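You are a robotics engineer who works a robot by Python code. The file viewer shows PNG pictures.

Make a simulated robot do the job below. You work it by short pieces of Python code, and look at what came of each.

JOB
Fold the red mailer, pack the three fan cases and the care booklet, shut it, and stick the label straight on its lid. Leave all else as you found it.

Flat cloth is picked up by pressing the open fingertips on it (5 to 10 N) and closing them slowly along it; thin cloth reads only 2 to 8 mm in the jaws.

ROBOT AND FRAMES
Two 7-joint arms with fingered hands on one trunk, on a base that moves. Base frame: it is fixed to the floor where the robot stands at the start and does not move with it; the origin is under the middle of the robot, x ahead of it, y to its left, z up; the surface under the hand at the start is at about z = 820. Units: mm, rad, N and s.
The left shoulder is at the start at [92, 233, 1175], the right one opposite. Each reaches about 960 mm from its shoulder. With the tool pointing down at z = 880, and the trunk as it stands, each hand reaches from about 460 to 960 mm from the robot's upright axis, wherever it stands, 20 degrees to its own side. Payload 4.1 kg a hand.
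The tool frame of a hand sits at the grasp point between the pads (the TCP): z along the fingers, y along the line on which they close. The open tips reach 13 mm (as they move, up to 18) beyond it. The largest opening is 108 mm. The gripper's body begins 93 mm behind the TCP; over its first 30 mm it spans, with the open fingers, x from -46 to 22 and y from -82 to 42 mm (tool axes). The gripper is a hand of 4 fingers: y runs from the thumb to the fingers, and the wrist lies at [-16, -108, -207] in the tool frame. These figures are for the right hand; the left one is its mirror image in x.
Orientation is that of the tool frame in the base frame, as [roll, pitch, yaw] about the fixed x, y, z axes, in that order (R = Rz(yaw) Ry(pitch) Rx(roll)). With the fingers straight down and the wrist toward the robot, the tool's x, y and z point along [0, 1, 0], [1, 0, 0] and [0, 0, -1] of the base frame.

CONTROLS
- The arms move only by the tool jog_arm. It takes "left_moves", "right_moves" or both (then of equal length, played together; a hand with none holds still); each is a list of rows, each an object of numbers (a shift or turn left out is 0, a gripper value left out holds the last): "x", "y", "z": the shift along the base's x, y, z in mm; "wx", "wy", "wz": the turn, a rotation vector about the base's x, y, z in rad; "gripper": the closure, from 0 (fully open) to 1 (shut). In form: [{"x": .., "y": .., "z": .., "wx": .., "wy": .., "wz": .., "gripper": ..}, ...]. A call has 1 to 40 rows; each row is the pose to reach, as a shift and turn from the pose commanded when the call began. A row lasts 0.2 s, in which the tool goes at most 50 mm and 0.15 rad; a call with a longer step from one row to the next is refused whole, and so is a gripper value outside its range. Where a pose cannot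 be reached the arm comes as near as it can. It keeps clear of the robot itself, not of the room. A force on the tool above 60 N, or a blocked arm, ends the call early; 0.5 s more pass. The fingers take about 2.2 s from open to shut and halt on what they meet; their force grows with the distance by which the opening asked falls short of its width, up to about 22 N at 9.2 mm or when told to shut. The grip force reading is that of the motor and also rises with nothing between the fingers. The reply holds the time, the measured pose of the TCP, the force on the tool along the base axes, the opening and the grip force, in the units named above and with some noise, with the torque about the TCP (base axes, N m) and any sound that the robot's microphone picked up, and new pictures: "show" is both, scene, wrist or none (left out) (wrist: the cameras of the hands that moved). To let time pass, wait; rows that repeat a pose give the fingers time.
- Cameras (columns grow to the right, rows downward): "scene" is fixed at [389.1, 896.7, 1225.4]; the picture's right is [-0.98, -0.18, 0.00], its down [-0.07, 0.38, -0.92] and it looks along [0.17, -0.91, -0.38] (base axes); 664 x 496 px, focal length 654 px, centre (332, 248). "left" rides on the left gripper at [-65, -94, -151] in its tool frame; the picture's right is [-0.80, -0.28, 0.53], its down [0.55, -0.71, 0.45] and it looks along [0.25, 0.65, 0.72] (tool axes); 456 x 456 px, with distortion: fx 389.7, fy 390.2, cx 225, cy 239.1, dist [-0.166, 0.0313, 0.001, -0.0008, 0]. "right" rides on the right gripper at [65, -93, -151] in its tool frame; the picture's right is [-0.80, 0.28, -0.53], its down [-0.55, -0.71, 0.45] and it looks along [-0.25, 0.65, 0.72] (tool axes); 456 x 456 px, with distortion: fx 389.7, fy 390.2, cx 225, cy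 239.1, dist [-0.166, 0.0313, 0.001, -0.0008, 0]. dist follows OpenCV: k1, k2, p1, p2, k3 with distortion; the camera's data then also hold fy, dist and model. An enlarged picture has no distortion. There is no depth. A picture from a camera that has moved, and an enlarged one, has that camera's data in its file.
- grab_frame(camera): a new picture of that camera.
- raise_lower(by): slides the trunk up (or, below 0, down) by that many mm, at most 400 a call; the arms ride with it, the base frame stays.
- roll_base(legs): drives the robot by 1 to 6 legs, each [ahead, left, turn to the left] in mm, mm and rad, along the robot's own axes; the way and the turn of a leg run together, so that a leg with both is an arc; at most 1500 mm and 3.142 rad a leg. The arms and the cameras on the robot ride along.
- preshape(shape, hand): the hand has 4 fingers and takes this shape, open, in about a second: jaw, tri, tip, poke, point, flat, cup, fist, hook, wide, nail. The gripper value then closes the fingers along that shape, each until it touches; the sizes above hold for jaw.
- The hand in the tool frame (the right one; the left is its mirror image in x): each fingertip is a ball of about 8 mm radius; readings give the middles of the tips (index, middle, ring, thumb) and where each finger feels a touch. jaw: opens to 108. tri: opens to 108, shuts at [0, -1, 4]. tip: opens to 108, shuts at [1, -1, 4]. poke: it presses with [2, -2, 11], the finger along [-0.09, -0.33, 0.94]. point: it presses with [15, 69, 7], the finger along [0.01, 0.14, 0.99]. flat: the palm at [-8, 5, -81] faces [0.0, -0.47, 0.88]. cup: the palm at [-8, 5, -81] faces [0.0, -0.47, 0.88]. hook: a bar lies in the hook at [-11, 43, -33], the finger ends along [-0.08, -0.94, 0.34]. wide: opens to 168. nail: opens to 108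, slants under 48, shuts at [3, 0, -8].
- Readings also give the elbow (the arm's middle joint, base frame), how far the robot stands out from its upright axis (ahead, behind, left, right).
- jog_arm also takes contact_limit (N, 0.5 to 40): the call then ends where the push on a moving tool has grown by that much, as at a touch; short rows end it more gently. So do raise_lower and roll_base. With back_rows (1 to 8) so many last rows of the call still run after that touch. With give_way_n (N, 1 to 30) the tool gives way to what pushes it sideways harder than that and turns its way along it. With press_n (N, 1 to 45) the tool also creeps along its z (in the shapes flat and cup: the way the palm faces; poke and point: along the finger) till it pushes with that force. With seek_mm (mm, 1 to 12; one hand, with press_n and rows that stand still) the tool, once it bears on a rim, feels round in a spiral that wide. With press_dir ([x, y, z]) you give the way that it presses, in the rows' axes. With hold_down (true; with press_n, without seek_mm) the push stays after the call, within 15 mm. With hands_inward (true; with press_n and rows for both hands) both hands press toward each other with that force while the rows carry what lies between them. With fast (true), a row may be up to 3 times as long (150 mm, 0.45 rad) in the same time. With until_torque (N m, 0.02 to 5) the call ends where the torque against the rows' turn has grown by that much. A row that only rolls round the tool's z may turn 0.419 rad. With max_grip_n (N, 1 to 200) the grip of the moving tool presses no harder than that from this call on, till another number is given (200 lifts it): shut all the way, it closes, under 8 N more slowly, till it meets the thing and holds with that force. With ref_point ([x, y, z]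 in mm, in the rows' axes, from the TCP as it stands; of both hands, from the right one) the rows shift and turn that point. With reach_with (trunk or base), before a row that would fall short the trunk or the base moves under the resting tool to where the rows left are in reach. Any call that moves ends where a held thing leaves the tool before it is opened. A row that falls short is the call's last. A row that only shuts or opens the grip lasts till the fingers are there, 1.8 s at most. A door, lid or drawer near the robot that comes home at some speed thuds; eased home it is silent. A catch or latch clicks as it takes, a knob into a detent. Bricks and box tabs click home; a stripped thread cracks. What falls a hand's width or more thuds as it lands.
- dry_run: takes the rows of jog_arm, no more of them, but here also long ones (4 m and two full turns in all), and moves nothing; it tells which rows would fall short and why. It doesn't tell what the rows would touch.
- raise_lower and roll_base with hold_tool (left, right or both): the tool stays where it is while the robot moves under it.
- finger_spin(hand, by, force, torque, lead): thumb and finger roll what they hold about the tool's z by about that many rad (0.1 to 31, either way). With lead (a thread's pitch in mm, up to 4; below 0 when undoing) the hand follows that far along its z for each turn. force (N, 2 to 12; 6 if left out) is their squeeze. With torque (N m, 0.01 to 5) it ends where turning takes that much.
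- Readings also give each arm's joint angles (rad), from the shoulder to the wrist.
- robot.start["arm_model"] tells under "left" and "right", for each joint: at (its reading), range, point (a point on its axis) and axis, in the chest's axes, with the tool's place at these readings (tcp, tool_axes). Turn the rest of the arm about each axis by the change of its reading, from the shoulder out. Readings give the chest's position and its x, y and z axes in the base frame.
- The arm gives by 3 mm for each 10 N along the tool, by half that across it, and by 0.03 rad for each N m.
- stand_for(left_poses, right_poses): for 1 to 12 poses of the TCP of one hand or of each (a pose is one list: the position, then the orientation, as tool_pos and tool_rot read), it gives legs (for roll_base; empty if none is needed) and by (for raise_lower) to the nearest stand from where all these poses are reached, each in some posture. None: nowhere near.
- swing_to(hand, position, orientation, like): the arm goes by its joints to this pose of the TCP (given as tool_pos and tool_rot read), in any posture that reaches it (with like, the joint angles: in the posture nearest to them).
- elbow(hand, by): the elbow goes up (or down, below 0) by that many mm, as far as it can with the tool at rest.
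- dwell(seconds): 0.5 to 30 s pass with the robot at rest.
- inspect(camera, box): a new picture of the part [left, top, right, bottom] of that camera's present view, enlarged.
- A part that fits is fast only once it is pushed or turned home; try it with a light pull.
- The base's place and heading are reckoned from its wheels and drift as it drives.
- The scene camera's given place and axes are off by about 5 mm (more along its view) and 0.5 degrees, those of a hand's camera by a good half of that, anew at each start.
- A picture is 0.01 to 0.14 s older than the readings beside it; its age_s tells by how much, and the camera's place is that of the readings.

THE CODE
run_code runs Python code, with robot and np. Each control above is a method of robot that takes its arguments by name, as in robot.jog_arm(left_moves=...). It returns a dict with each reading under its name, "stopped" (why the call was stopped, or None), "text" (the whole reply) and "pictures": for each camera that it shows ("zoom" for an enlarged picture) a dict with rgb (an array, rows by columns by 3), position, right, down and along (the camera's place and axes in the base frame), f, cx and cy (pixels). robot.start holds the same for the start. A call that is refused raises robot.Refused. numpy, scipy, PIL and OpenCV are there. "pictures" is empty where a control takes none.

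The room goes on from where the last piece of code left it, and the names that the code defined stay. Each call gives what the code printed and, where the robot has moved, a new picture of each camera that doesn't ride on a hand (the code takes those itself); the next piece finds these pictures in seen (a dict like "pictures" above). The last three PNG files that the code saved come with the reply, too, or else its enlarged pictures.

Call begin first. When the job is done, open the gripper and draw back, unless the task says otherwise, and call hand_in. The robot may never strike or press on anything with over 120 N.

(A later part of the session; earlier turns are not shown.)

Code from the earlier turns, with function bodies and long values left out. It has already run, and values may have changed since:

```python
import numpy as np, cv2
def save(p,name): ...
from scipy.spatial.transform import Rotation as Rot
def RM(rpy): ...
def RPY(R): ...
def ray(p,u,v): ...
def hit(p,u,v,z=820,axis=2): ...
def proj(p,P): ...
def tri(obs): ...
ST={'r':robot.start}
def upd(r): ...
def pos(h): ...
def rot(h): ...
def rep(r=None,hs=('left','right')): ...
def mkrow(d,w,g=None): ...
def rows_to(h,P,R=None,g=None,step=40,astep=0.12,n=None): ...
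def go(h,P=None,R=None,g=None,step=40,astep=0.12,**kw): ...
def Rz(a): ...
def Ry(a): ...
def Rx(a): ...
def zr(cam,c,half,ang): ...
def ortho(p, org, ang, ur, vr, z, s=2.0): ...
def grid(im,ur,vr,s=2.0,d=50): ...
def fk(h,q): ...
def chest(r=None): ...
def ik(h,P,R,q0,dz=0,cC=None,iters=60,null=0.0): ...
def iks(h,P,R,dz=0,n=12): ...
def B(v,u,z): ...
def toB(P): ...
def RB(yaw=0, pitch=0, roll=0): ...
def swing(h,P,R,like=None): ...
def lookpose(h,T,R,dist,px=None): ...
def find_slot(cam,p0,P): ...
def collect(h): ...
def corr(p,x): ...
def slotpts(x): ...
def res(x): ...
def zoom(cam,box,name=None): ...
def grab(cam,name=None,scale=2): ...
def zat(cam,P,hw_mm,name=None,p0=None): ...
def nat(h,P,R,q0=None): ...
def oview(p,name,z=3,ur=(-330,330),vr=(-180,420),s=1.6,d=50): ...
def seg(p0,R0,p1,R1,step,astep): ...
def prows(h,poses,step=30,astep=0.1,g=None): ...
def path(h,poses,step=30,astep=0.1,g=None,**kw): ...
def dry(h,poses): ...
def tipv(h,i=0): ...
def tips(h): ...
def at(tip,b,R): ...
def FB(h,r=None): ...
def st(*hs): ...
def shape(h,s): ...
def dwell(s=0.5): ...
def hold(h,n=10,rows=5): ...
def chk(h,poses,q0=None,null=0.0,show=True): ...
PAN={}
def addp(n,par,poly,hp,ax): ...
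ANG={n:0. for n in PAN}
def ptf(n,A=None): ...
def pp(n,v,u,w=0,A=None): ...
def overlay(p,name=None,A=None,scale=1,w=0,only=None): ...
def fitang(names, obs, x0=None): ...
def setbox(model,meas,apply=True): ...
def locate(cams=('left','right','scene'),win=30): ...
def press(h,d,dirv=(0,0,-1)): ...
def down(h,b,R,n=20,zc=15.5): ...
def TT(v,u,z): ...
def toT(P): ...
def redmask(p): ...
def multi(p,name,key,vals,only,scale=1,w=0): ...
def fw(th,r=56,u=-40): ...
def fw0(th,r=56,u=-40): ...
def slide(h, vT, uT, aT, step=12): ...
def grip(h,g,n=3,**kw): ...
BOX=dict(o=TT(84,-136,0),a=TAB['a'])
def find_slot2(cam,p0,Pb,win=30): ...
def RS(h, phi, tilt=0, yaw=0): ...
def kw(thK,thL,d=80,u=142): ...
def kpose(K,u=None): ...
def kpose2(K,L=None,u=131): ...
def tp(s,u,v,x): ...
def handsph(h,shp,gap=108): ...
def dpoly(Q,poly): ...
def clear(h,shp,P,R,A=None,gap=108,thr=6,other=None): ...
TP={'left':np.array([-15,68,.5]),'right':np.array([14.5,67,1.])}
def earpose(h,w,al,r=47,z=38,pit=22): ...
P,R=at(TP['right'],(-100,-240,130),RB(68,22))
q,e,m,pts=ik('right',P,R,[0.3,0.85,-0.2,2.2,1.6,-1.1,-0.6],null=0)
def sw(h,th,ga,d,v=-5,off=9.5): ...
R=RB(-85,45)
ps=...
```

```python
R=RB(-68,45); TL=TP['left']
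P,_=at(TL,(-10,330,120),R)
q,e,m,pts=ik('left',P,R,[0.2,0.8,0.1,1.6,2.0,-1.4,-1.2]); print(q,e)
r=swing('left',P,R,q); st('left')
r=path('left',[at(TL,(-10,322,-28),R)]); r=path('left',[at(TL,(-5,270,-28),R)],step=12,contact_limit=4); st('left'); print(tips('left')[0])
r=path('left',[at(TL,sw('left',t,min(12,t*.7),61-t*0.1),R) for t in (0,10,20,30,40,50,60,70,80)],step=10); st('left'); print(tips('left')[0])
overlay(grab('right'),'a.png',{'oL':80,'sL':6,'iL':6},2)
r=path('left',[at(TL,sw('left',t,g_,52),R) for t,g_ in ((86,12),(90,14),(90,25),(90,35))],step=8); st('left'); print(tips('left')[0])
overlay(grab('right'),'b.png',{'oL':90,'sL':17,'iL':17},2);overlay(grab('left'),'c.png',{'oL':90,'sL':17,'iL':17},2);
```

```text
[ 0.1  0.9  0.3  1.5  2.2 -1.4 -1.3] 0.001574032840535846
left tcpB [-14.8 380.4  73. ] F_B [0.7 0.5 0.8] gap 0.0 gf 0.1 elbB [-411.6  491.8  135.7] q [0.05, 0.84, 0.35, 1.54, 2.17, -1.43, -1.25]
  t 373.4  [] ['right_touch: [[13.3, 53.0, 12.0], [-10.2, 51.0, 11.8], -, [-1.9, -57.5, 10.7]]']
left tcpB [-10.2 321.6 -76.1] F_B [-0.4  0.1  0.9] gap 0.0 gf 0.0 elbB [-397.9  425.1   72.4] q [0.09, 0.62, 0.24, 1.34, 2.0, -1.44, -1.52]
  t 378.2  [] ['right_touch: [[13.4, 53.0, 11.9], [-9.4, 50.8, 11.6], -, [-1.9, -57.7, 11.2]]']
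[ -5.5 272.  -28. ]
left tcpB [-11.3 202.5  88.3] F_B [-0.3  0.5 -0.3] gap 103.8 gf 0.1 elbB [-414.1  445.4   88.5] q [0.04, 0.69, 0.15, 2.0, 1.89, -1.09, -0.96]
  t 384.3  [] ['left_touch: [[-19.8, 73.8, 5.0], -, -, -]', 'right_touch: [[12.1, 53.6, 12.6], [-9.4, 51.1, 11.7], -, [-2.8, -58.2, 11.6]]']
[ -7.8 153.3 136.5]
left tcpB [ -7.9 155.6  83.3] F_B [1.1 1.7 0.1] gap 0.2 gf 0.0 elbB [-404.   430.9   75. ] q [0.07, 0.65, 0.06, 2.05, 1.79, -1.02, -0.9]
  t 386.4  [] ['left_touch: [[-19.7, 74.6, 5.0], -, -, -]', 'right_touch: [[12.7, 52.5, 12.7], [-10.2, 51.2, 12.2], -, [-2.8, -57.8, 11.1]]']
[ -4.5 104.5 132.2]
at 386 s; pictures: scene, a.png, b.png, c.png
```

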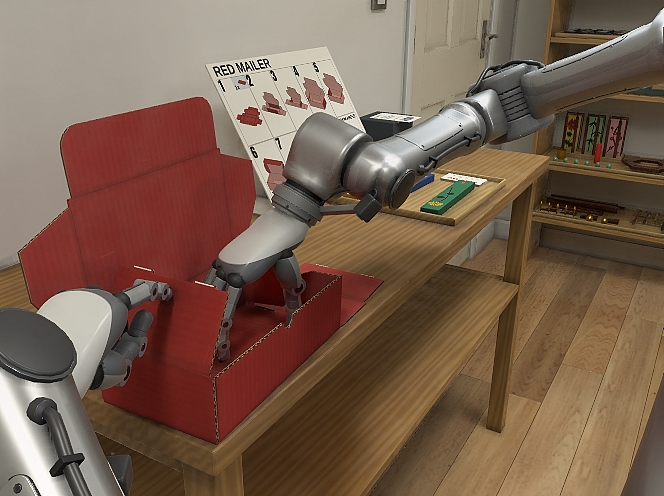

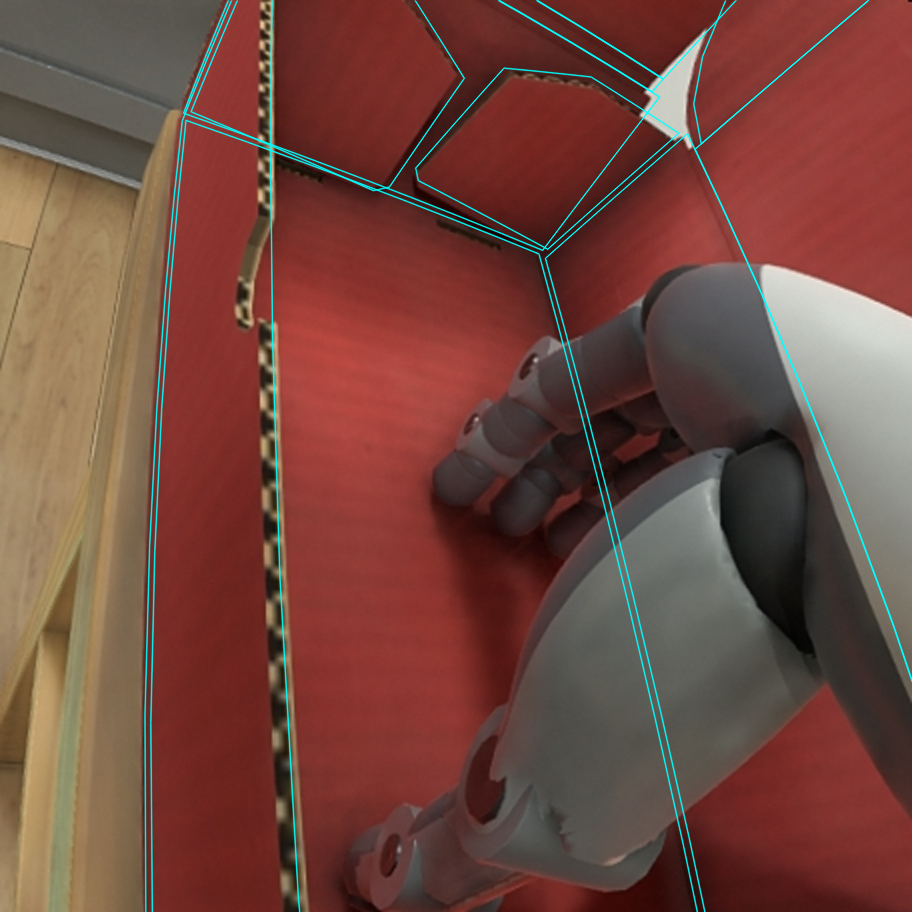

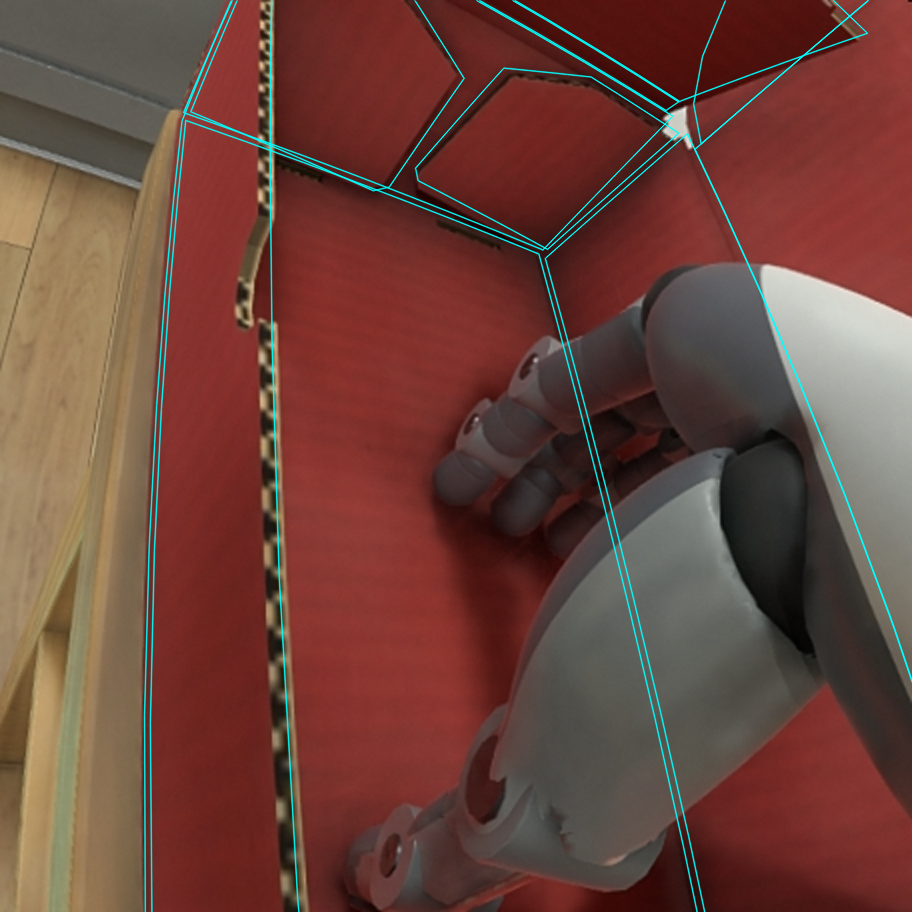

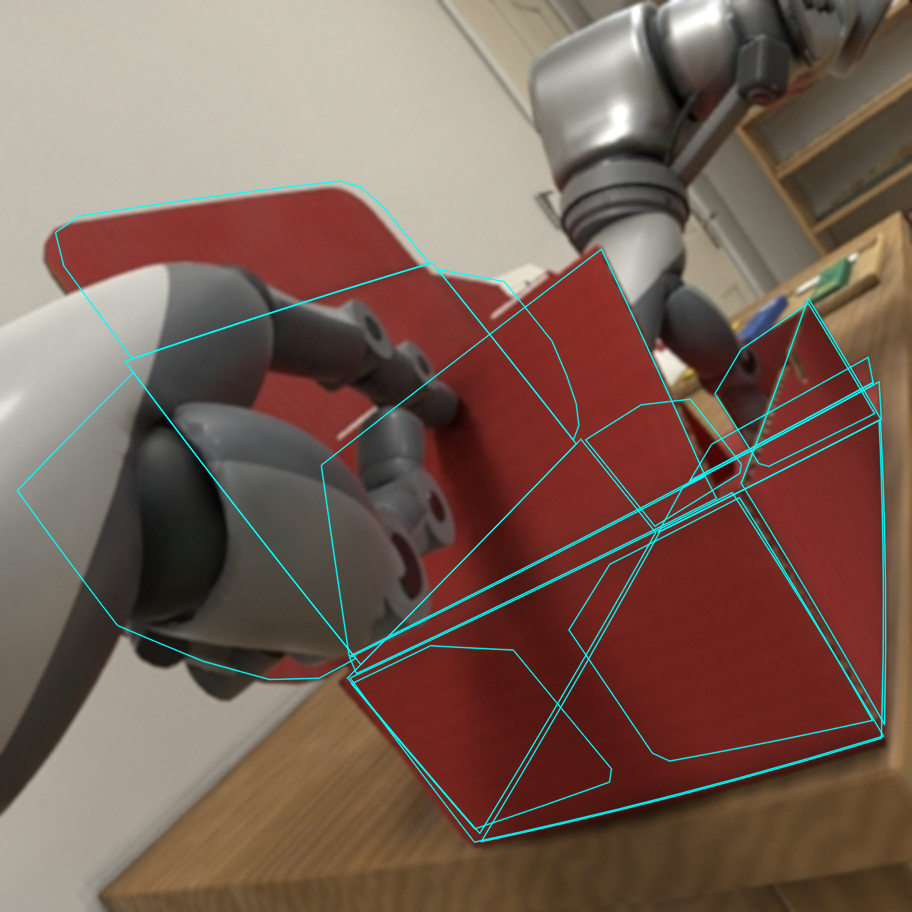

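```python
r=path('left',[at(TL,sw('left',t,g_,52),R) for t,g_ in ((90,15),(75,8),(60,4),(45,0))]+[at(TL,(-5,270,110),R)],step=15); st('left')
r=shape('left','jaw'); r=grip('left',0.41); print(r['left_finger_gap'],r['left_fingertips'])
def rollpose(h,th,ga,vc=-12,d=50,pre=1.0):
    s=1 if h=='left' else -1
    F=sw(h,th,ga,d,0)*[1,s,1]; F2=np.array([F[1],F[2]])
    if ga<=90:
        pit=np.interp(ga,[0,45,60,75,90],[52,50,44.5,39.5,35.5]); dist=80.; T2=F2+dist*np.array([np.cos(np.radians(pit)),-np.sin(np.radians(pit))])
    else:
        T2=np.array([139.5-pre,np.interp(ga,[90,120,150,180],[45.6,41,34,27])]); dv=F2-T2; dist=np.linalg.norm(dv); pit=np.degrees(np.arctan2(dv[1],-dv[0]))
    R=RB(-90*s,pit); mid=(F2+T2)/2
    P=B(vc,s*mid[0],mid[1])-R@np.array([0,0,3.3]); gap=dist-16
    return P,R,float(np.clip(1-gap/108,0,1)),gap,pit,T2
for th,ga in [(50,0),(70,10),(90,14),(90,30),(90,45),(90,60),(90,75),(90,90),(90,105),(90,120),(90,135),(90,150),(90,165),(90,180)]:
    P,R_,g,gap,pit,T2=rollpose('left',th,ga)
    print(th,ga,round(gap),round(pit),T2,clear('left','jaw',P,R_,{'oL':th,'sL':ga/2,'iL':ga/2},gap,thr=5,other=('right','jaw',pos('right'),rot('right'),88)))
chk('left',[rollpose('left',*x)[:2] for x in [(50,0),(90,14),(90,90),(90,135),(90,180)]])
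nm,C,rs=handsph('right','jaw',88)
for ga in (60,75,90,105,120): print(ga,clear('right','jaw',pos('right'),rot('right'),{'oL':90,'sL':ga/2,'iL':ga/2},88,thr=25))
overlay(grab('right'),'a.png',{'oL':60,'sL':3,'iL':3},2);
```

```text
left tcpB [ -8.2 319.9  63.1] F_B [-0.5  0.9  0. ] gap 0.2 gf 0.2 elbB [-416.2  468.1  107.8] q [0.04, 0.76, 0.31, 1.69, 2.08, -1.33, -1.18]
  t 389.9  [] ['right_touch: [[12.5, 53.0, 11.7], [-9.5, 51.0, 12.6], -, [-2.6, -58.1, 10.3]]']
65.0 [[-9.1, 39.2, 5.0], [9.6, 39.5, 3.5], [28.2, 40.7, -0.1], [3.9, -40.0, 3.1]]
50 0 64 52 [269.6  32.3] iL:i2=-7 iL:i1=-7 iL:m1=-7
70 10 64 52 [224.6  62.8] iL:m2=-0 iL:i2=-0 iL:r2=2
90 14 64 51 [176.3  71.4] iL:m2=-1 iL:i2=-0 iL:r2=3
90 30 64 51 [162.2  69.5] iL:m2=-1 iL:i2=-0 iL:r2=3
90 45 64 50 [150.1  64.2] iL:m2=-1 iL:i2=-0 iL:r2=3
90 60 64 44 [144.9  60.5] iL:m2=-1 iL:i2=-0 iL:r2=3
90 75 64 40 [141.2  54.3] oL:t2=3 iL:m2=-1 iL:i2=-0 iL:r2=3
90 90 64 36 [139.5  45.6] oL:t2=1 iL:m2=-1 iL:i2=-0 iL:r2=2
90 105 58 28 [138.5  43.3] oL:t2=0 iL:m2=-1 iL:i2=-0 iL:r2=2
90 120 52 20 [138.5  41. ] oL:t2=0 iL:m2=-0 iL:i2=-0 iL:r2=2
90 135 44 14 [138.5  37.5] oL:t2=0 iL:m2=-0 iL:i2=-0 iL:r2=2
90 150 35 8 [138.5  34. ] oL:t2=0 iL:m2=-0 iL:i2=-0 iL:r2=1
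90 165 23 3 [138.5  30.5] oL:t2=0 iL:m2=-0 iL:i2=-0 iL:r2=1
90 180 11 0 [138.5  27. ] eFL:m2=-2 eFL:i2=-1 oL:t2=-0 iL:i2=-0 iL:m2=-0 iL:r2=0
  [0.26, 0.7, 0.15, 1.47, 2.22, -1.62, -1.3] err 0.0 m 0.39 elb [-336.8  441.4  106.3] wr [  4.1 477.3 108. ]
  [0.27, 0.64, 0.06, 1.74, 2.14, -1.41, -1.13] err 0.0 m 0.6 elb [-332.   422.1   92.9] wr [  4.1 383.1 149.3]
  [0.33, 0.68, -0.14, 1.88, 1.87, -1.29, -0.97] err 0.0 m 0.63 elb [-313.9  426.1  105.5] wr [  4.1 317.2 177.1]
  [0.45, 0.78, -0.37, 1.99, 1.57, -1.31, -0.72] err 0.0 m 0.52 elb [-279.3  441.3  142.5] wr [  4.1 263.9 223.4]
  [0.52, 0.81, -0.5, 2.02, 1.41, -1.39, -0.6] err 0.1 m 0.49 elb [-258.7  441.5  160.5] wr [  4.1 233.4 237.3]
60 base:m2=-0 base:t2=-0 base:i2=-0 K:r1=20 K:r2=20 K:r0=22 TABLE:m2=3
75 base:m2=-0 base:t2=-0 base:i2=-0 K:r1=20 K:r2=20 K:r0=22 TABLE:m2=3
90 base:m2=-0 base:t2=-0 base:i2=-0 K:r1=20 K:r2=20 K:r0=22 TABLE:m2=3
105 base:m2=-0 base:t2=-0 base:i2=-0 K:r1=20 K:r2=20 K:r0=22 iL:i0=24 iL:i1=24 TABLE:m2=3
120 base:m2=-0 base:t2=-0 base:i2=-0 K:r1=20 K:r2=20 K:r0=22 TABLE:m2=3
at 393 s; pictures: scene, a.png
```

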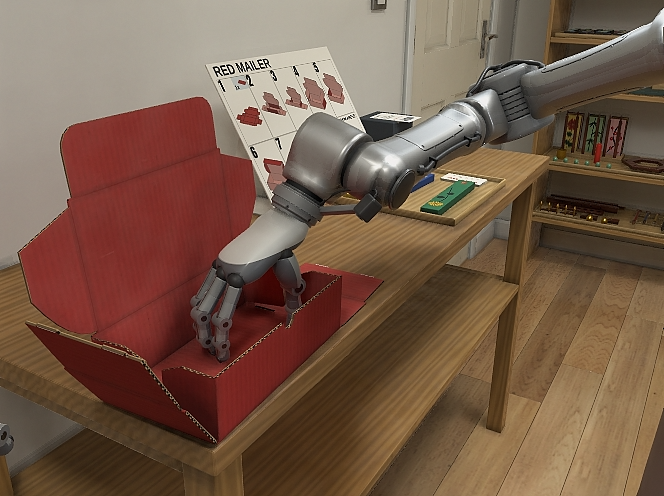

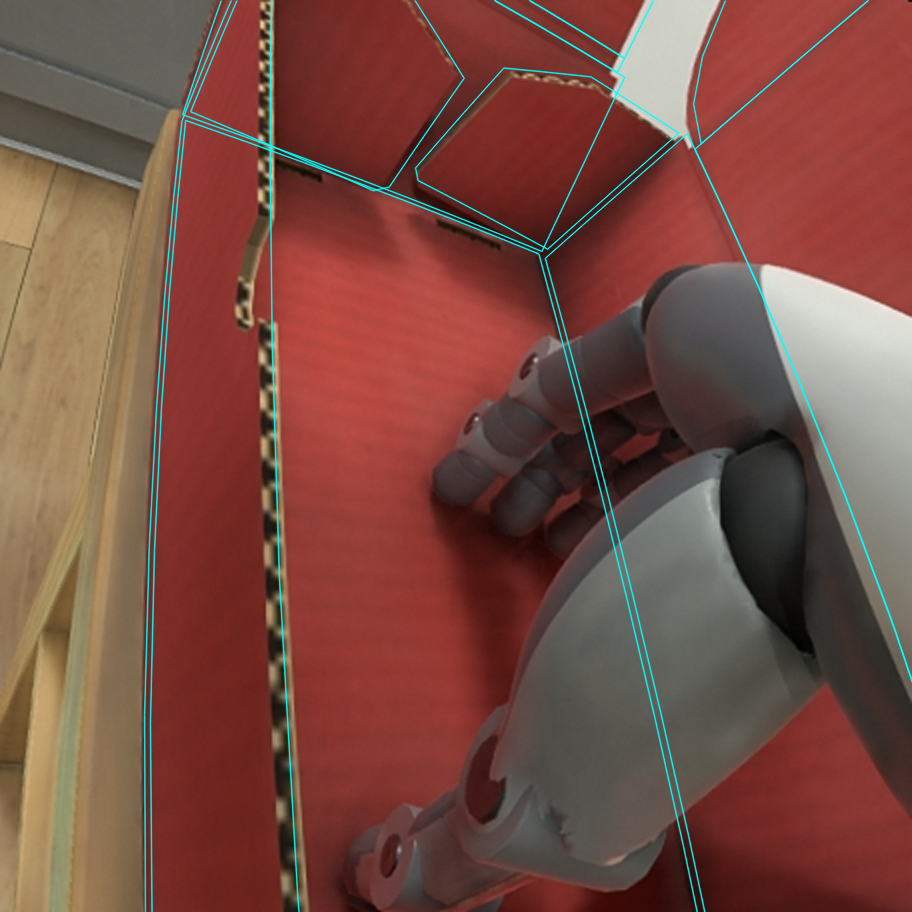

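```python
def gpath(h,lst,**kw):
    p0,R0=pos(h),rot(h)
    rows=[mkrow(np.array(x[0])-p0,Rot.from_matrix(x[1]@R0.T).as_rotvec(),x[2] if len(x)>2 else None) for x in lst]
    return upd(robot.jog_arm(**{h+'_moves':rows},**kw))
ANG['oL']=56
P,R_,*_=rollpose('left',52,0)
r=path('left',[(P+Rz(BOX['a'])@[0,35,0],R_)],step=20); st('left')
r=path('left',[rollpose('left',*x)[:2] for x in [(52,0),(60,4),(70,10),(80,13),(90,14),(90,30),(90,45),(90,60)]],step=9); st('left');print(tips('left'))
overlay(grab('right'),'a.png',{'oL':90,'sL':30,'iL':30},2)
r=path('left',[rollpose('left',90,x)[:2] for x in (70,80,90)],step=7); st('left');print(tips('left'))
overlay(grab('right'),'b.png',{'oL':90,'sL':45,'iL':45},2);overlay(grab('left'),'c.png',{'oL':90,'sL':45,'iL':45},2);
```

```text
left tcpB [-12.2 279.3  68.2] F_B [-0.7  0.2  0.2] gap 65.0 gf 0.1 elbB [-335.5  444.6  113.4] q [0.26, 0.72, 0.21, 1.41, 2.23, -1.7, -1.31]
  t 394.9  [] ['right_touch: [[13.4, 53.5, 11.9], [-9.5, 50.9, 11.9], -, [-3.5, -58.2, 11.2]]']
left tcpB [ -9.9 120.6  92. ] F_B [1.1 1.9 1.5] gap 64.4 gf 0.0 elbB [-323.2  410.8   93.3] q [0.29, 0.63, -0.02, 1.83, 2.0, -1.35, -1.05]
  t 400.0  [] ['left_touch: [-, [12.4, 38.8, 13.4], -, -]', 'right_touch: [[13.0, 55.0, 12.6], [-10.2, 51.7, 11.8], -, [-3.1, -57.9, 11.0]]']
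[[-18.9  88.6 115.9]
 [  0.2  89.9 116.3]
 [ 18.   91.6 120.8]
 [ -5.8 146.8  61.7]]
left tcpB [-13.3 106.9  70.6] F_B [1.4 0.9 1.8] gap 64.9 gf 0.0 elbB [-318.6  419.7  101.7] q [0.31, 0.66, -0.11, 1.91, 1.84, -1.31, -0.96]
  t 401.5  [] ['left_touch: [-, [9.1, 39.9, 12.6], -, [4.4, -34.4, 7.5]]', 'right_touch: [[13.0, 54.7, 12.0], [-10.0, 51.2, 11.6], -, [-2.5, -57.9, 10.5]]']
[[-22.   71.3  88.8]
 [ -3.6  71.8  90. ]
 [ 14.9  73.7  94.2]
 [ -9.3 137.8  45. ]]
at 402 s; pictures: scene, a.png, b.png, c.png
```

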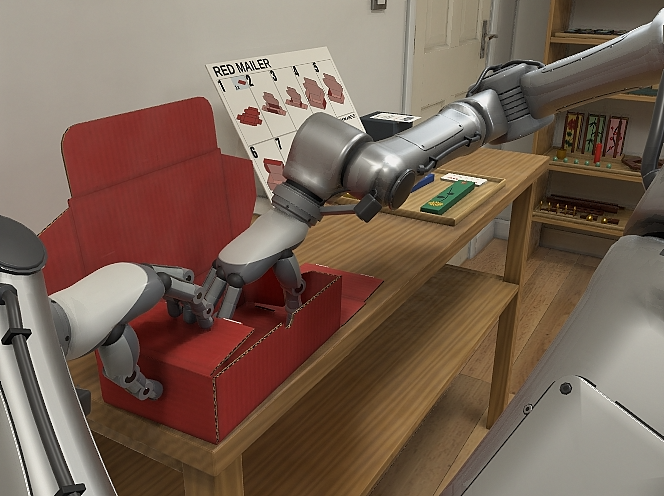

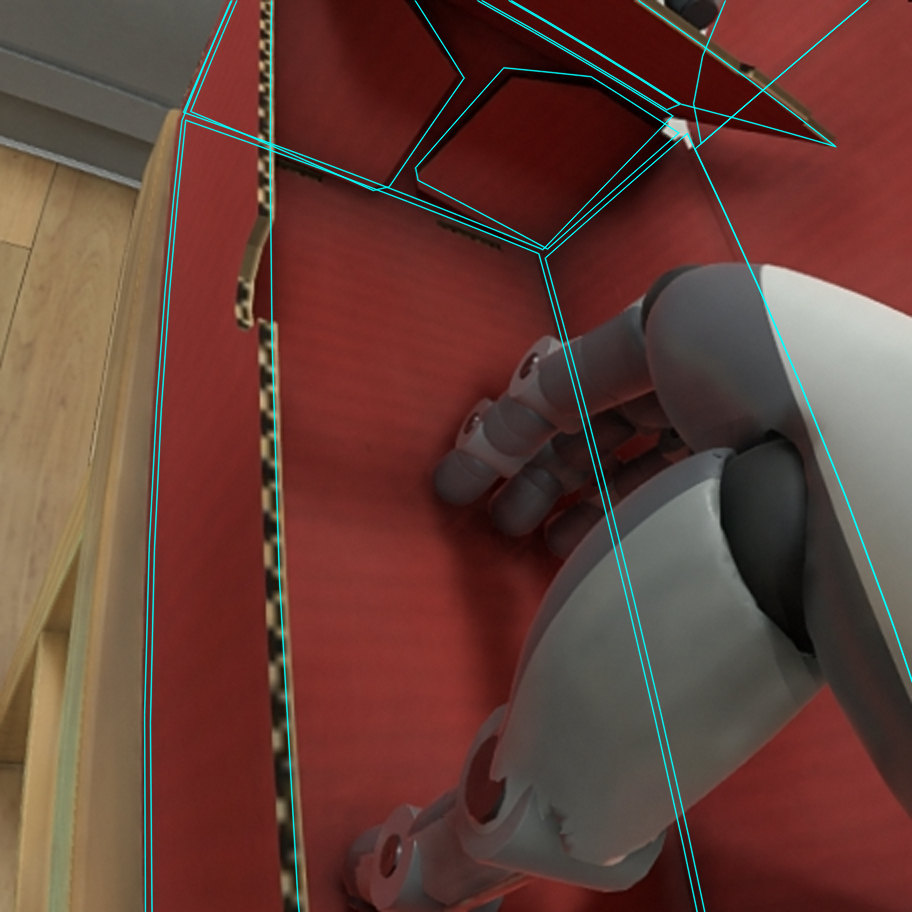

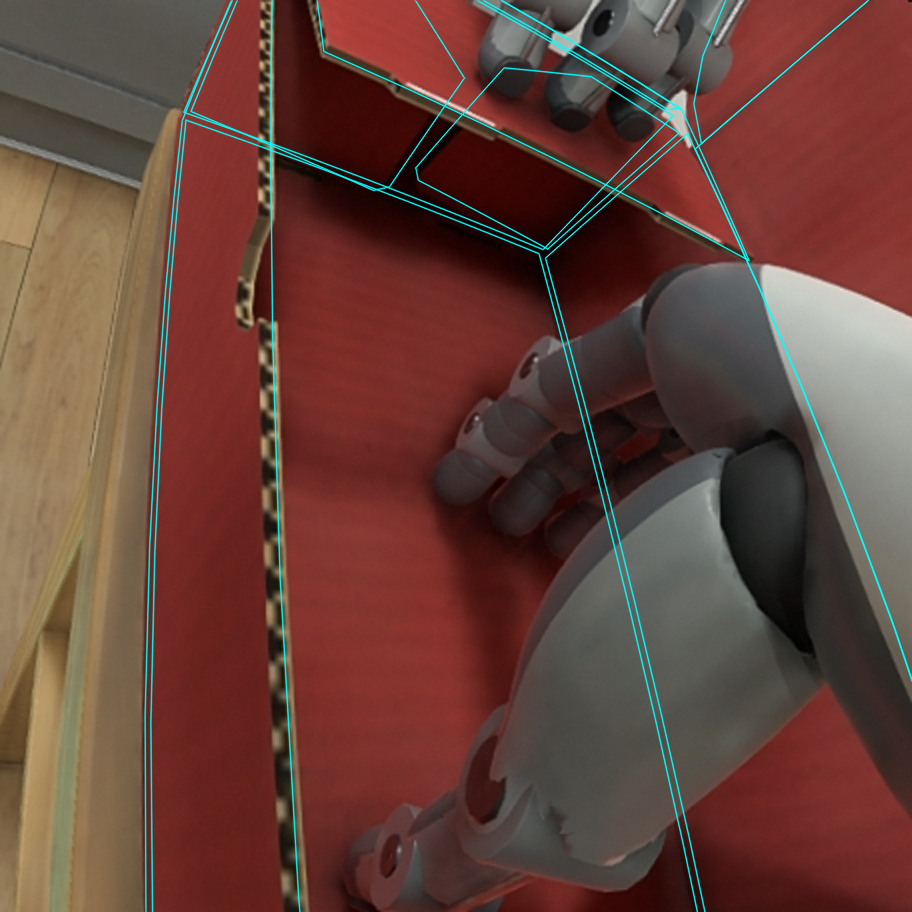

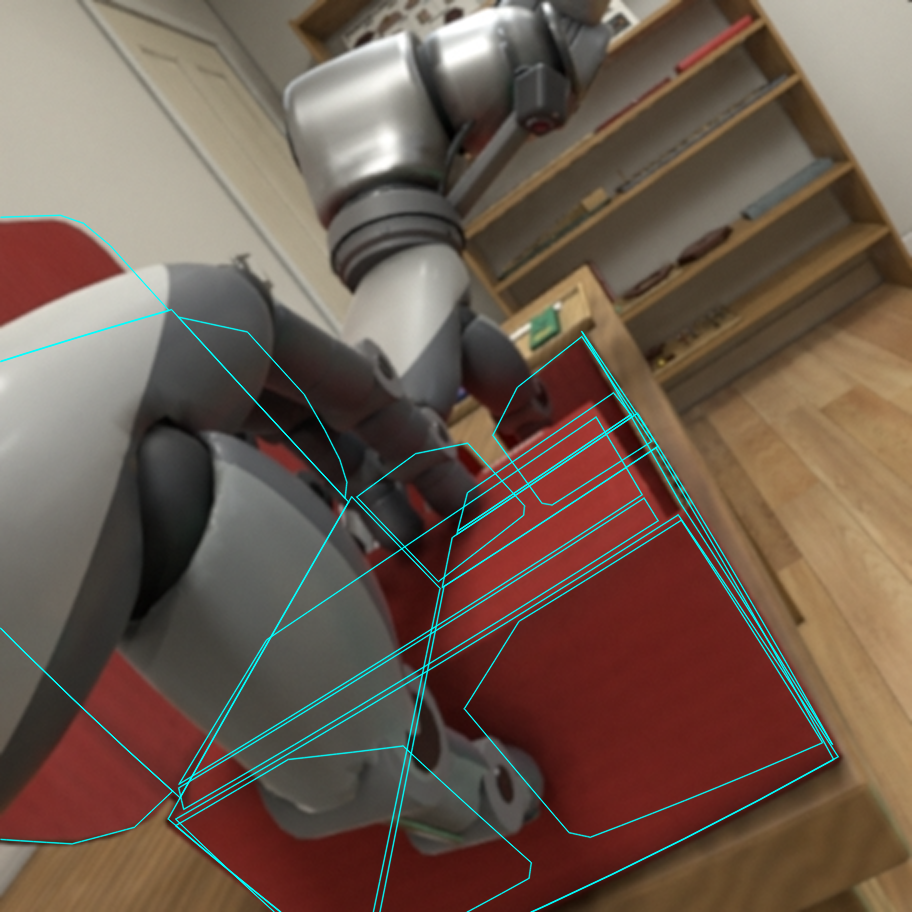

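```python
r=gpath('left',[rollpose('left',90,x)[:3] for x in (98,106,114,122,129,136,143,150,150)],max_grip_n=14); st('left');print(tips('left'))
overlay(grab('right'),'a.png',{'oL':90,'sL':75,'iL':75},2);overlay(grab('left'),'b.png',{'oL':90,'sL':75,'iL':75},2);
```

```text
left tcpB [-12.  113.9  41.5] F_B [0.8 0.  1.8] gap 37.9 gf 8.0 elbB [-274.7  431.1  139.8] q [0.45, 0.76, -0.38, 2.02, 1.47, -1.39, -0.66]
  t 403.8  [] ['left_touch: [[-9.3, 20.5, 7.1], [10.8, 20.1, 7.0], -, [1.9, -17.8, 2.5]]', 'right_touch: [[13.1, 54.0, 11.2], [-10.0, 50.7, 12.2], -, [-2.7, -58.0, 10.9]]']
[[-21.5  88.7  41.1]
 [ -2.   87.3  41.6]
 [ 16.3  90.4  45. ]
 [ -9.8 137.   36.8]]
at 404 s; pictures: scene, a.png, b.png
```

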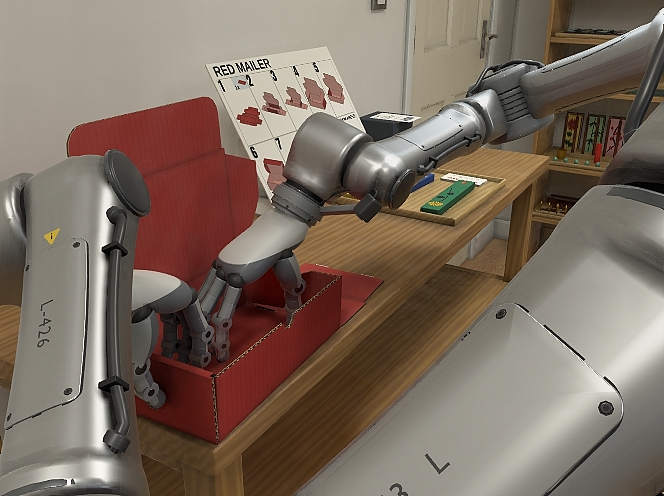

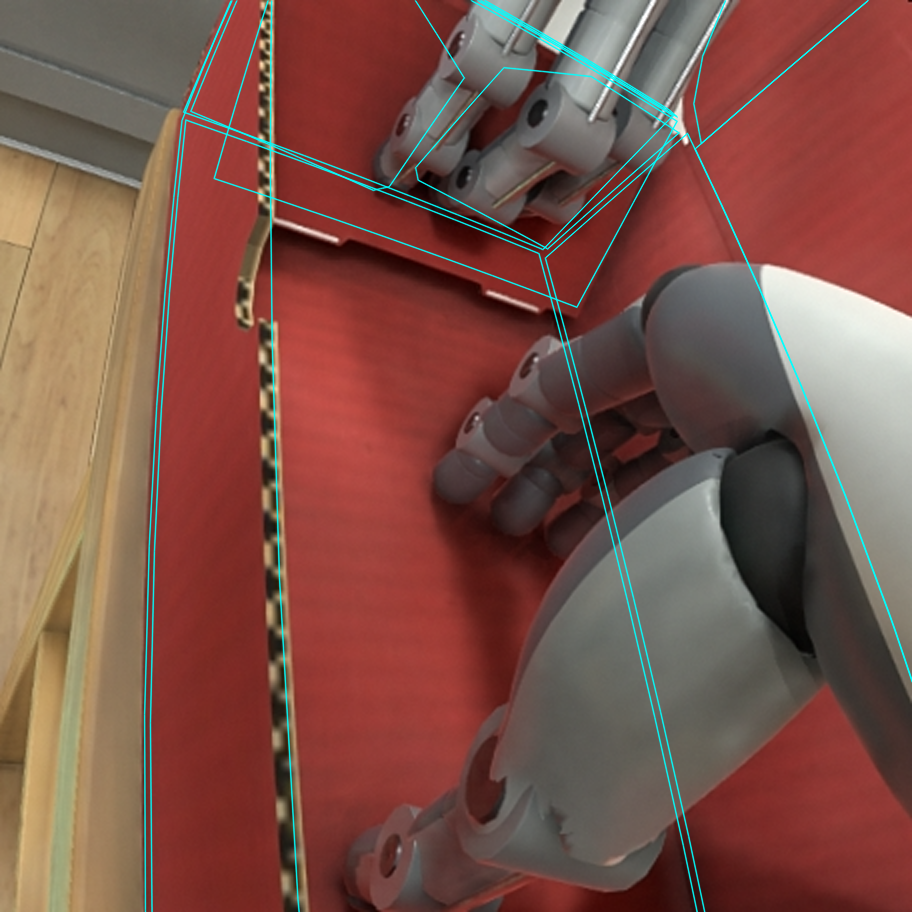

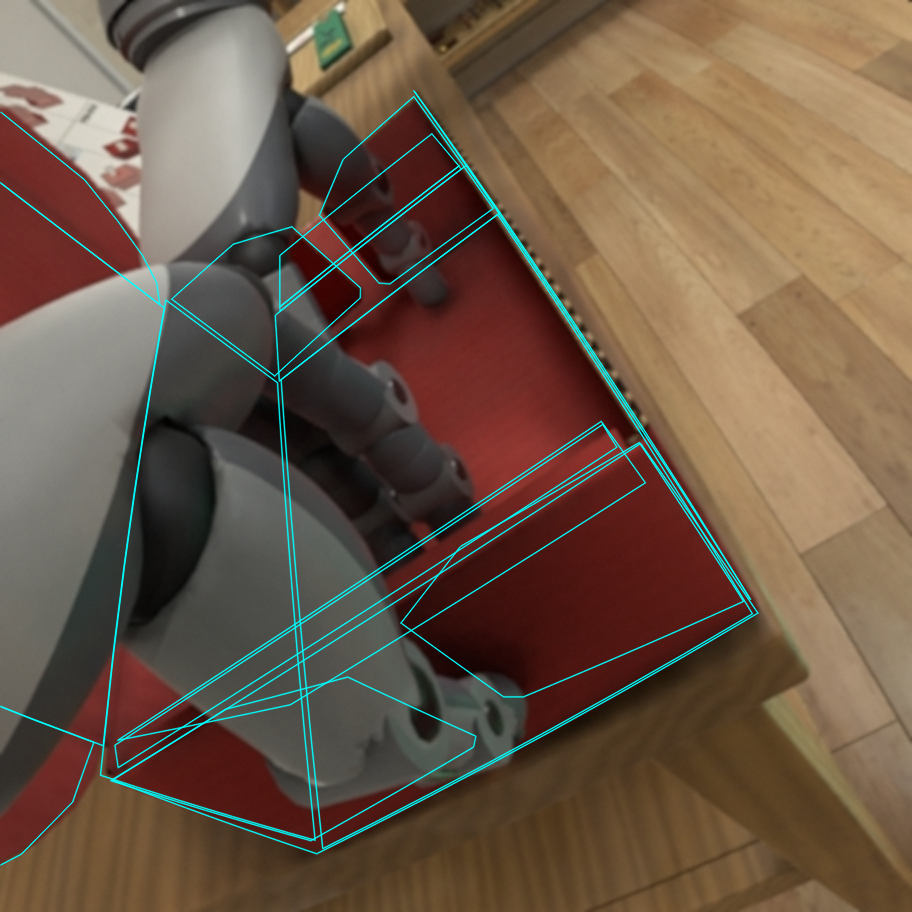

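```python
r=gpath('left',[rollpose('left',90,x)[:3] for x in (155,160,165,170,175,180,180,180)],max_grip_n=14); st('left');print(tips('left'))
z=zat('right',B(20,120,8),55,'a.png')
P,R_,g,*_=rollpose('left',90,180)
r=gpath('left',[(P,R_,0.97)]*3,max_grip_n=16); st('left');print(tips('left'))
z=zat('right',B(20,120,8),55,'b.png')
```

```text
left tcpB [-12.8 121.4  35.6] F_B [ 1.2 -5.1 11.6] gap 26.5 gf 13.8 elbB [-263.3  430.1  149.4] q [0.49, 0.77, -0.44, 2.03, 1.4, -1.44, -0.61]
  t 406.4  [] ['left_touch: [[-9.0, 14.1, 5.3], [10.5, 14.6, 4.2], [27.0, 11.8, 1.4], [0.1, -9.1, 1.6]]', 'right_touch: [[12.8, 53.7, 12.0], [-10.3, 52.7, 11.9], -, [-1.9, -56.8, 10.6]]']
[[-22.1 102.4  32.5]
 [ -2.6 101.8  33.4]
 [ 15.  103.1  35.9]
 [-13.4 137.1  34.5]]
left tcpB [-11.  122.4  35.3] F_B [-2.9 -7.7 24.3] gap 25.2 gf 16.2 elbB [-261.8  430.   149.6] q [0.5, 0.77, -0.44, 2.03, 1.39, -1.44, -0.62]
  t 407.5  [] ['left_touch: [[-9.2, 14.7, 5.2], [7.6, 14.5, 6.2], [26.7, 14.0, 3.0], [0.4, -7.9, 1.6]]', 'right_touch: [[13.2, 55.4, 11.3], [-8.6, 53.2, 12.3], -, [-1.8, -57.0, 11.5]]']
[[-19.7 102.1  32. ]
 [ -2.8 102.2  33.5]
 [ 17.3 102.6  35.3]
 [-10.6 136.3  33.7]]
at 407 s; pictures: scene, a.png, b.png
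```

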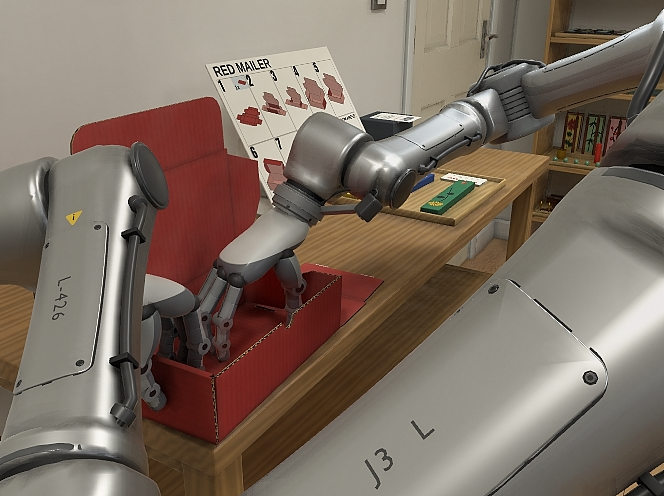

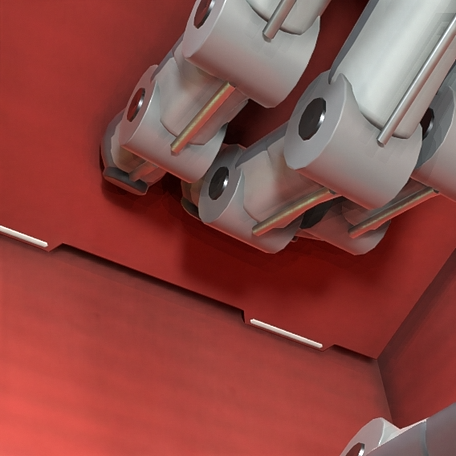

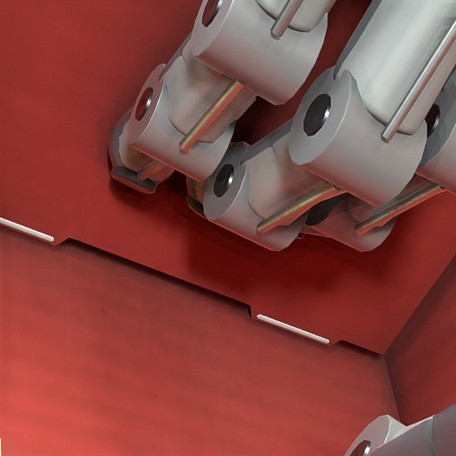

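```python
def nudge(h,dv=0,du=0,dz=0,n=2,g=None,hold=2,**kw):
    d=Rz(BOX['a'])@np.array([dv,du,dz],float)
    r=upd(robot.jog_arm(**{h+'_moves':[mkrow(d*(i+1)/n,[0,0,0],g) for i in range(n)]+[mkrow(d,[0,0,0],g)]*hold},**kw)); return r
def FM(h): 
    m=ST['r'].get(h+'_mean force'); return None if m is None else Rz(BOX['a']).T@np.array(m)
r=nudge('left',0,2,6.5,3); st('left'); print(FM('left'),tips('left'))
z=zat('right',B(20,120,8),55,'a.png')
r=nudge('left',0,2,1,2,g=1.0,hold=4,max_grip_n=20); st('left'); print(FM('left'),tips('left'))
z=zat('right',B(20,120,8),55,'b.png')
```

```text
left tcpB [-10.7 123.5  35. ] F_B [ -0.7 -10.9  11.6] gap 24.7 gf 16.4 elbB [-259.8  430.6  152.4] q [0.5, 0.78, -0.44, 2.03, 1.4, -1.44, -0.61]
  t 409.0  [] ['left_touch: [[-9.1, 16.4, 5.2], [8.7, 15.7, 5.7], [26.9, 14.5, 2.5], [-0.2, -7.4, 0.8]]', 'right_touch: [[11.9, 55.6, 12.5], [-10.0, 53.5, 12.3], -, [-1.2, -56.5, 11.4]]']
[ -0.7 -11.4  11.7] [[-20.1 102.3  31.3]
 [ -1.8 102.5  31.8]
 [ 17.6 104.1  34.5]
 [-10.9 136.7  33.6]]
left tcpB [-12.4 125.5  35.7] F_B [  0.5 -12.6   7.9] gap 24.4 gf 19.8 elbB [-261.1  431.6  151.5] q [0.5, 0.78, -0.44, 2.03, 1.4, -1.44, -0.62]
  t 410.7  [] ['left_touch: [[-8.5, 16.3, 5.3], [9.6, 16.8, 5.9], [27.8, 15.4, 1.9], [-0.4, -6.6, 1.1]]', 'right_touch: [-, [-10.3, 52.9, 12.3], -, [-2.8, -56.1, 11.5]]']
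[  0.2 -12.9   8.8] [[-20.2 105.2  31.6]
 [ -2.1 104.4  31.4]
 [ 15.9 106.   35.2]
 [-13.8 137.6  34.6]]
at 411 s; pictures: scene, a.png, b.png
```

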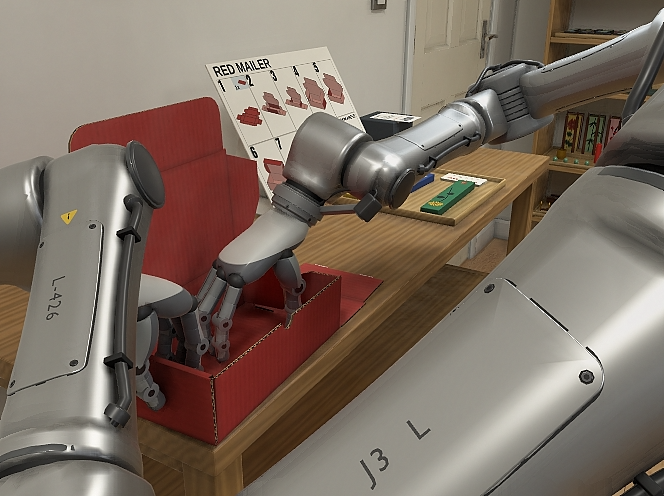

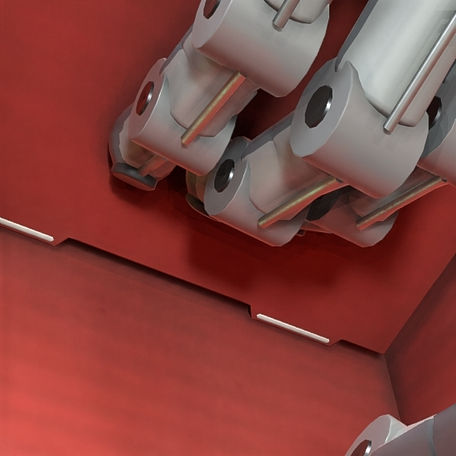

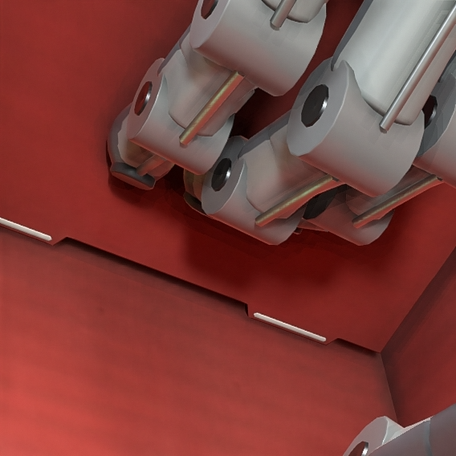

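```python
A={'oL':91,'sL':85,'iL':84}
zs=zat('scene',B(-60,125,72),22,'a.png')
z=zat('right',B(30,115,5),40); overlay(z,'b.png',A,2,1.5,['base','oL','iL','K'])
for uv in [(255,318),(325,343),(383,351)]: pass
zl=zat('left',B(-60,125,70),30); overlay(zl,'c.png',A,2,-1.5,['oL','sL','iL','F']);
```

```text
at 411 s; pictures: a.png, b.png, c.png
```

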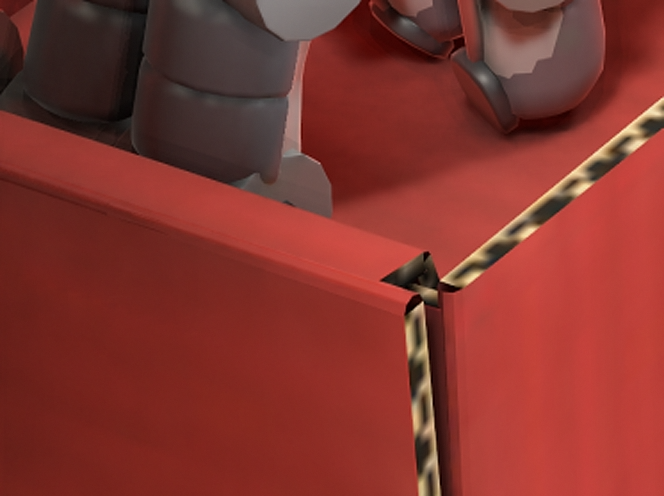

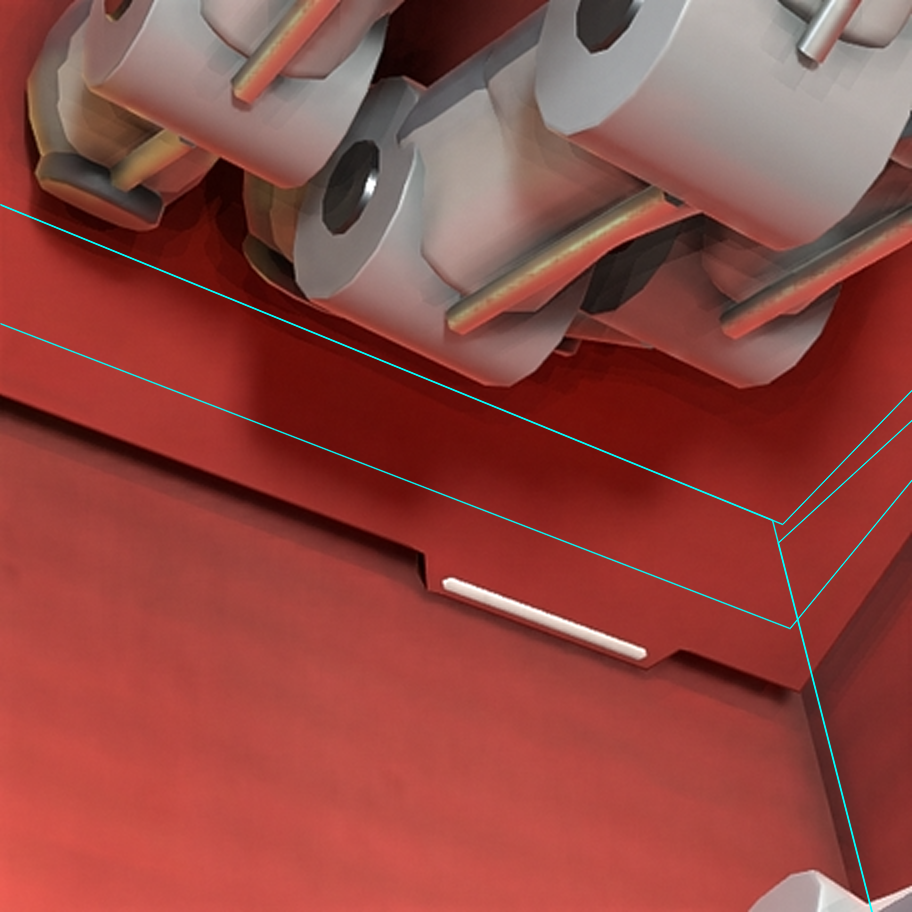

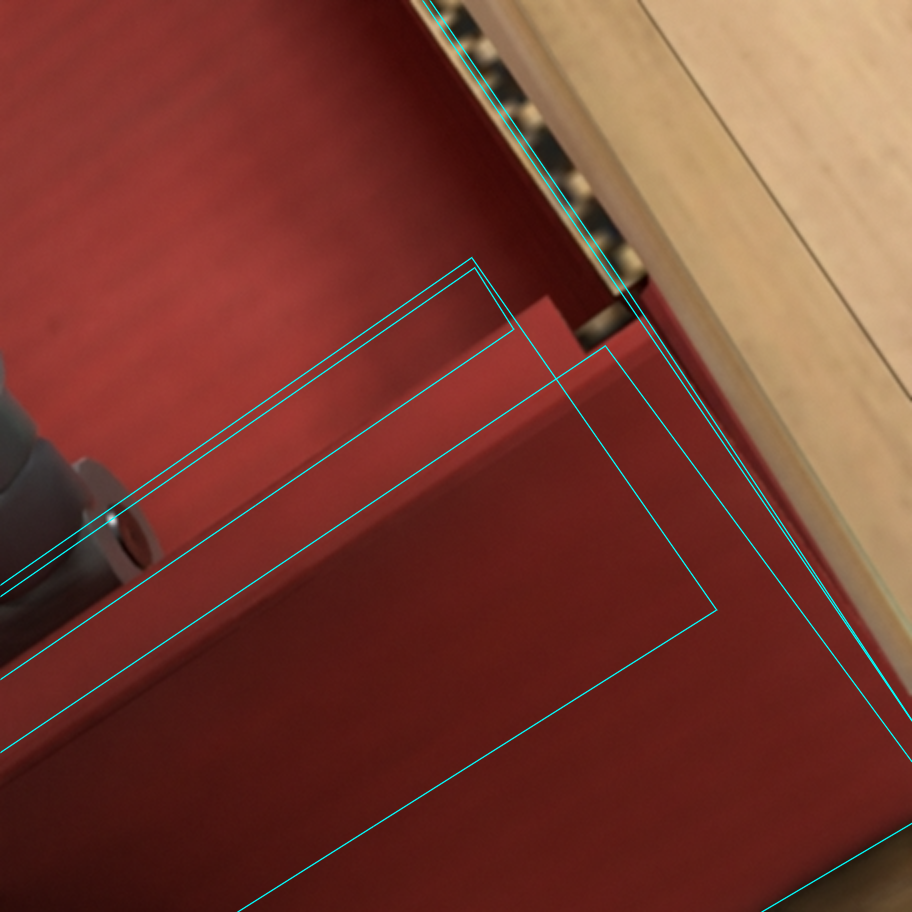

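```python
print('tab',toB(hit(z,430/2,590/2,824)),toB(hit(z,648/2,668/2,824)))
for a,b in [((427,254),(547,297)),((384,283),(587,354)),((441,287),(618,294))]:
    X_,e=tri([(zs,*a),(zl,b[0]/2,b[1]/2)]); print(toB(X_),e)
print('corner floor',toB(hit(z,800/2,692/2,827)))
ps=grab('scene'); z2=zat('scene',B(-60,128,30),55); overlay(z2,'a.png',A,1,-1.5,['oL','F','base']);
```

```text
tab [ 26.5 101.    3. ] [ 50.4 101.2   3. ]
[-71.3 125.1  76.1] [1.1939601168441996, 1.1939601168442198]
[-71.5 131.1  76.7] [1.0977874993547636, 1.0977874993545094]
[-75.  127.9  75.8] [1.2712725652299823, 1.271272565229997]
corner floor [ 66.2 101.8   6. ]
at 411 s; pictures: a.png
```

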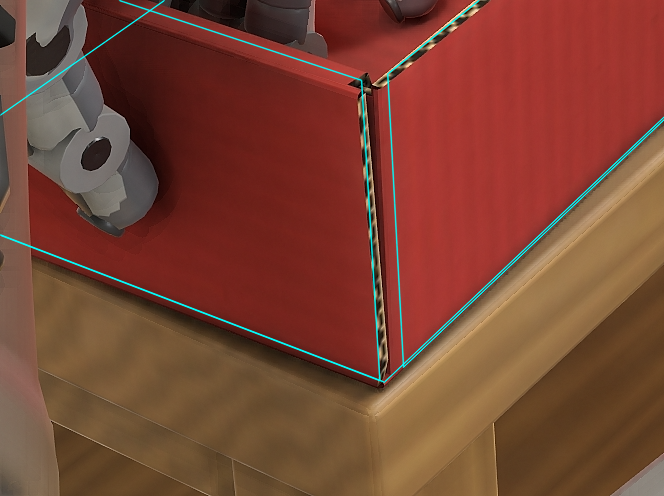

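```python
for n in PAN: PAN[n]['hp'][2]=0.0
def tabu(name=None):
    z=zat('right',B(30,112,5),40,name); im=z['rgb'].astype(int); m=(im.min(2)>150)&(im[...,0]-im[...,2]<45)
    n,lab,stt,cen=cv2.connectedComponentsWithStats(m.astype(np.uint8)); out=[]
    for i in range(1,n):
        b=toB(hit(z,*cen[i],826))
        if stt[i,4]>80 and abs(b[0]-38)<6 and 85<b[1]<130: out.append(b.round(1).tolist())
    return out
print(tabu())
for k in range(3):
    r=nudge('left',0,-1 if k==0 else 0,2.5,2,g=1.0,hold=3,max_grip_n=30); st('left'); print(FM('left'),FM('right'),tabu())
tabu('a.png');
```

```text
[[36.7, 100.4, 5.0]]
left tcpB [-12.7 125.9  36.2] F_B [  1.9 -11.2   3.7] gap 23.1 gf 21.5 elbB [-263.2  431.5  153. ] q [0.5, 0.78, -0.44, 2.04, 1.4, -1.45, -0.61]
  t 412.2  [] ['left_touch: [[-7.3, 14.8, 5.3], [10.5, 16.0, 4.6], [28.0, 14.9, 1.6], [-1.7, -6.6, 0.9]]', 'right_touch: [[13.7, 55.1, 11.7], [-9.7, 53.2, 11.5], -, [-2.0, -55.4, 10.5]]']
[  1.7 -10.9   3.1] [-0.8  3.  18.8] [[36.5, 101.2, 5.0]]
left tcpB [-11.8 127.7  36.7] F_B [ 1.  -8.4 -0.5] gap 22.0 gf 22.1 elbB [-259.1  434.8  152.8] q [0.5, 0.78, -0.44, 2.04, 1.4, -1.45, -0.61]
  t 413.7  [] ['left_touch: [[-9.0, 13.8, 5.3], [10.4, 14.4, 4.9], [28.5, 13.3, 1.2], [-1.6, -5.6, 1.3]]', 'right_touch: [[12.9, 54.6, 12.8], [-9.3, 53.6, 11.9], -, [-2.5, -55.9, 10.7]]']
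[ 1.1 -9.2  0. ] [-1.   2.5 19.6] [[36.5, 106.0, 5.0]]
left tcpB [-12.1 129.2  38.4] F_B [ 0.8 -6.9 -0.6] gap 18.2 gf 21.8 elbB [-263.2  432.6  153.8] q [0.5, 0.78, -0.44, 2.04, 1.4, -1.45, -0.6]
  t 415.4  [] ['left_touch: [[-8.8, 12.5, 4.7], [9.2, 12.4, 4.9], [28.3, 10.8, 1.0], [-1.2, -5.4, 1.0]]', 'right_touch: [[12.5, 55.1, 11.9], [-9.7, 53.2, 12.0], -, [-1.9, -56.9, 11.2]]']
[ 0.7 -7.   0. ] [-1.2  2.4 19.6] [[40.5, 111.6, 5.0]]
at 416 s; pictures: scene, a.png
```

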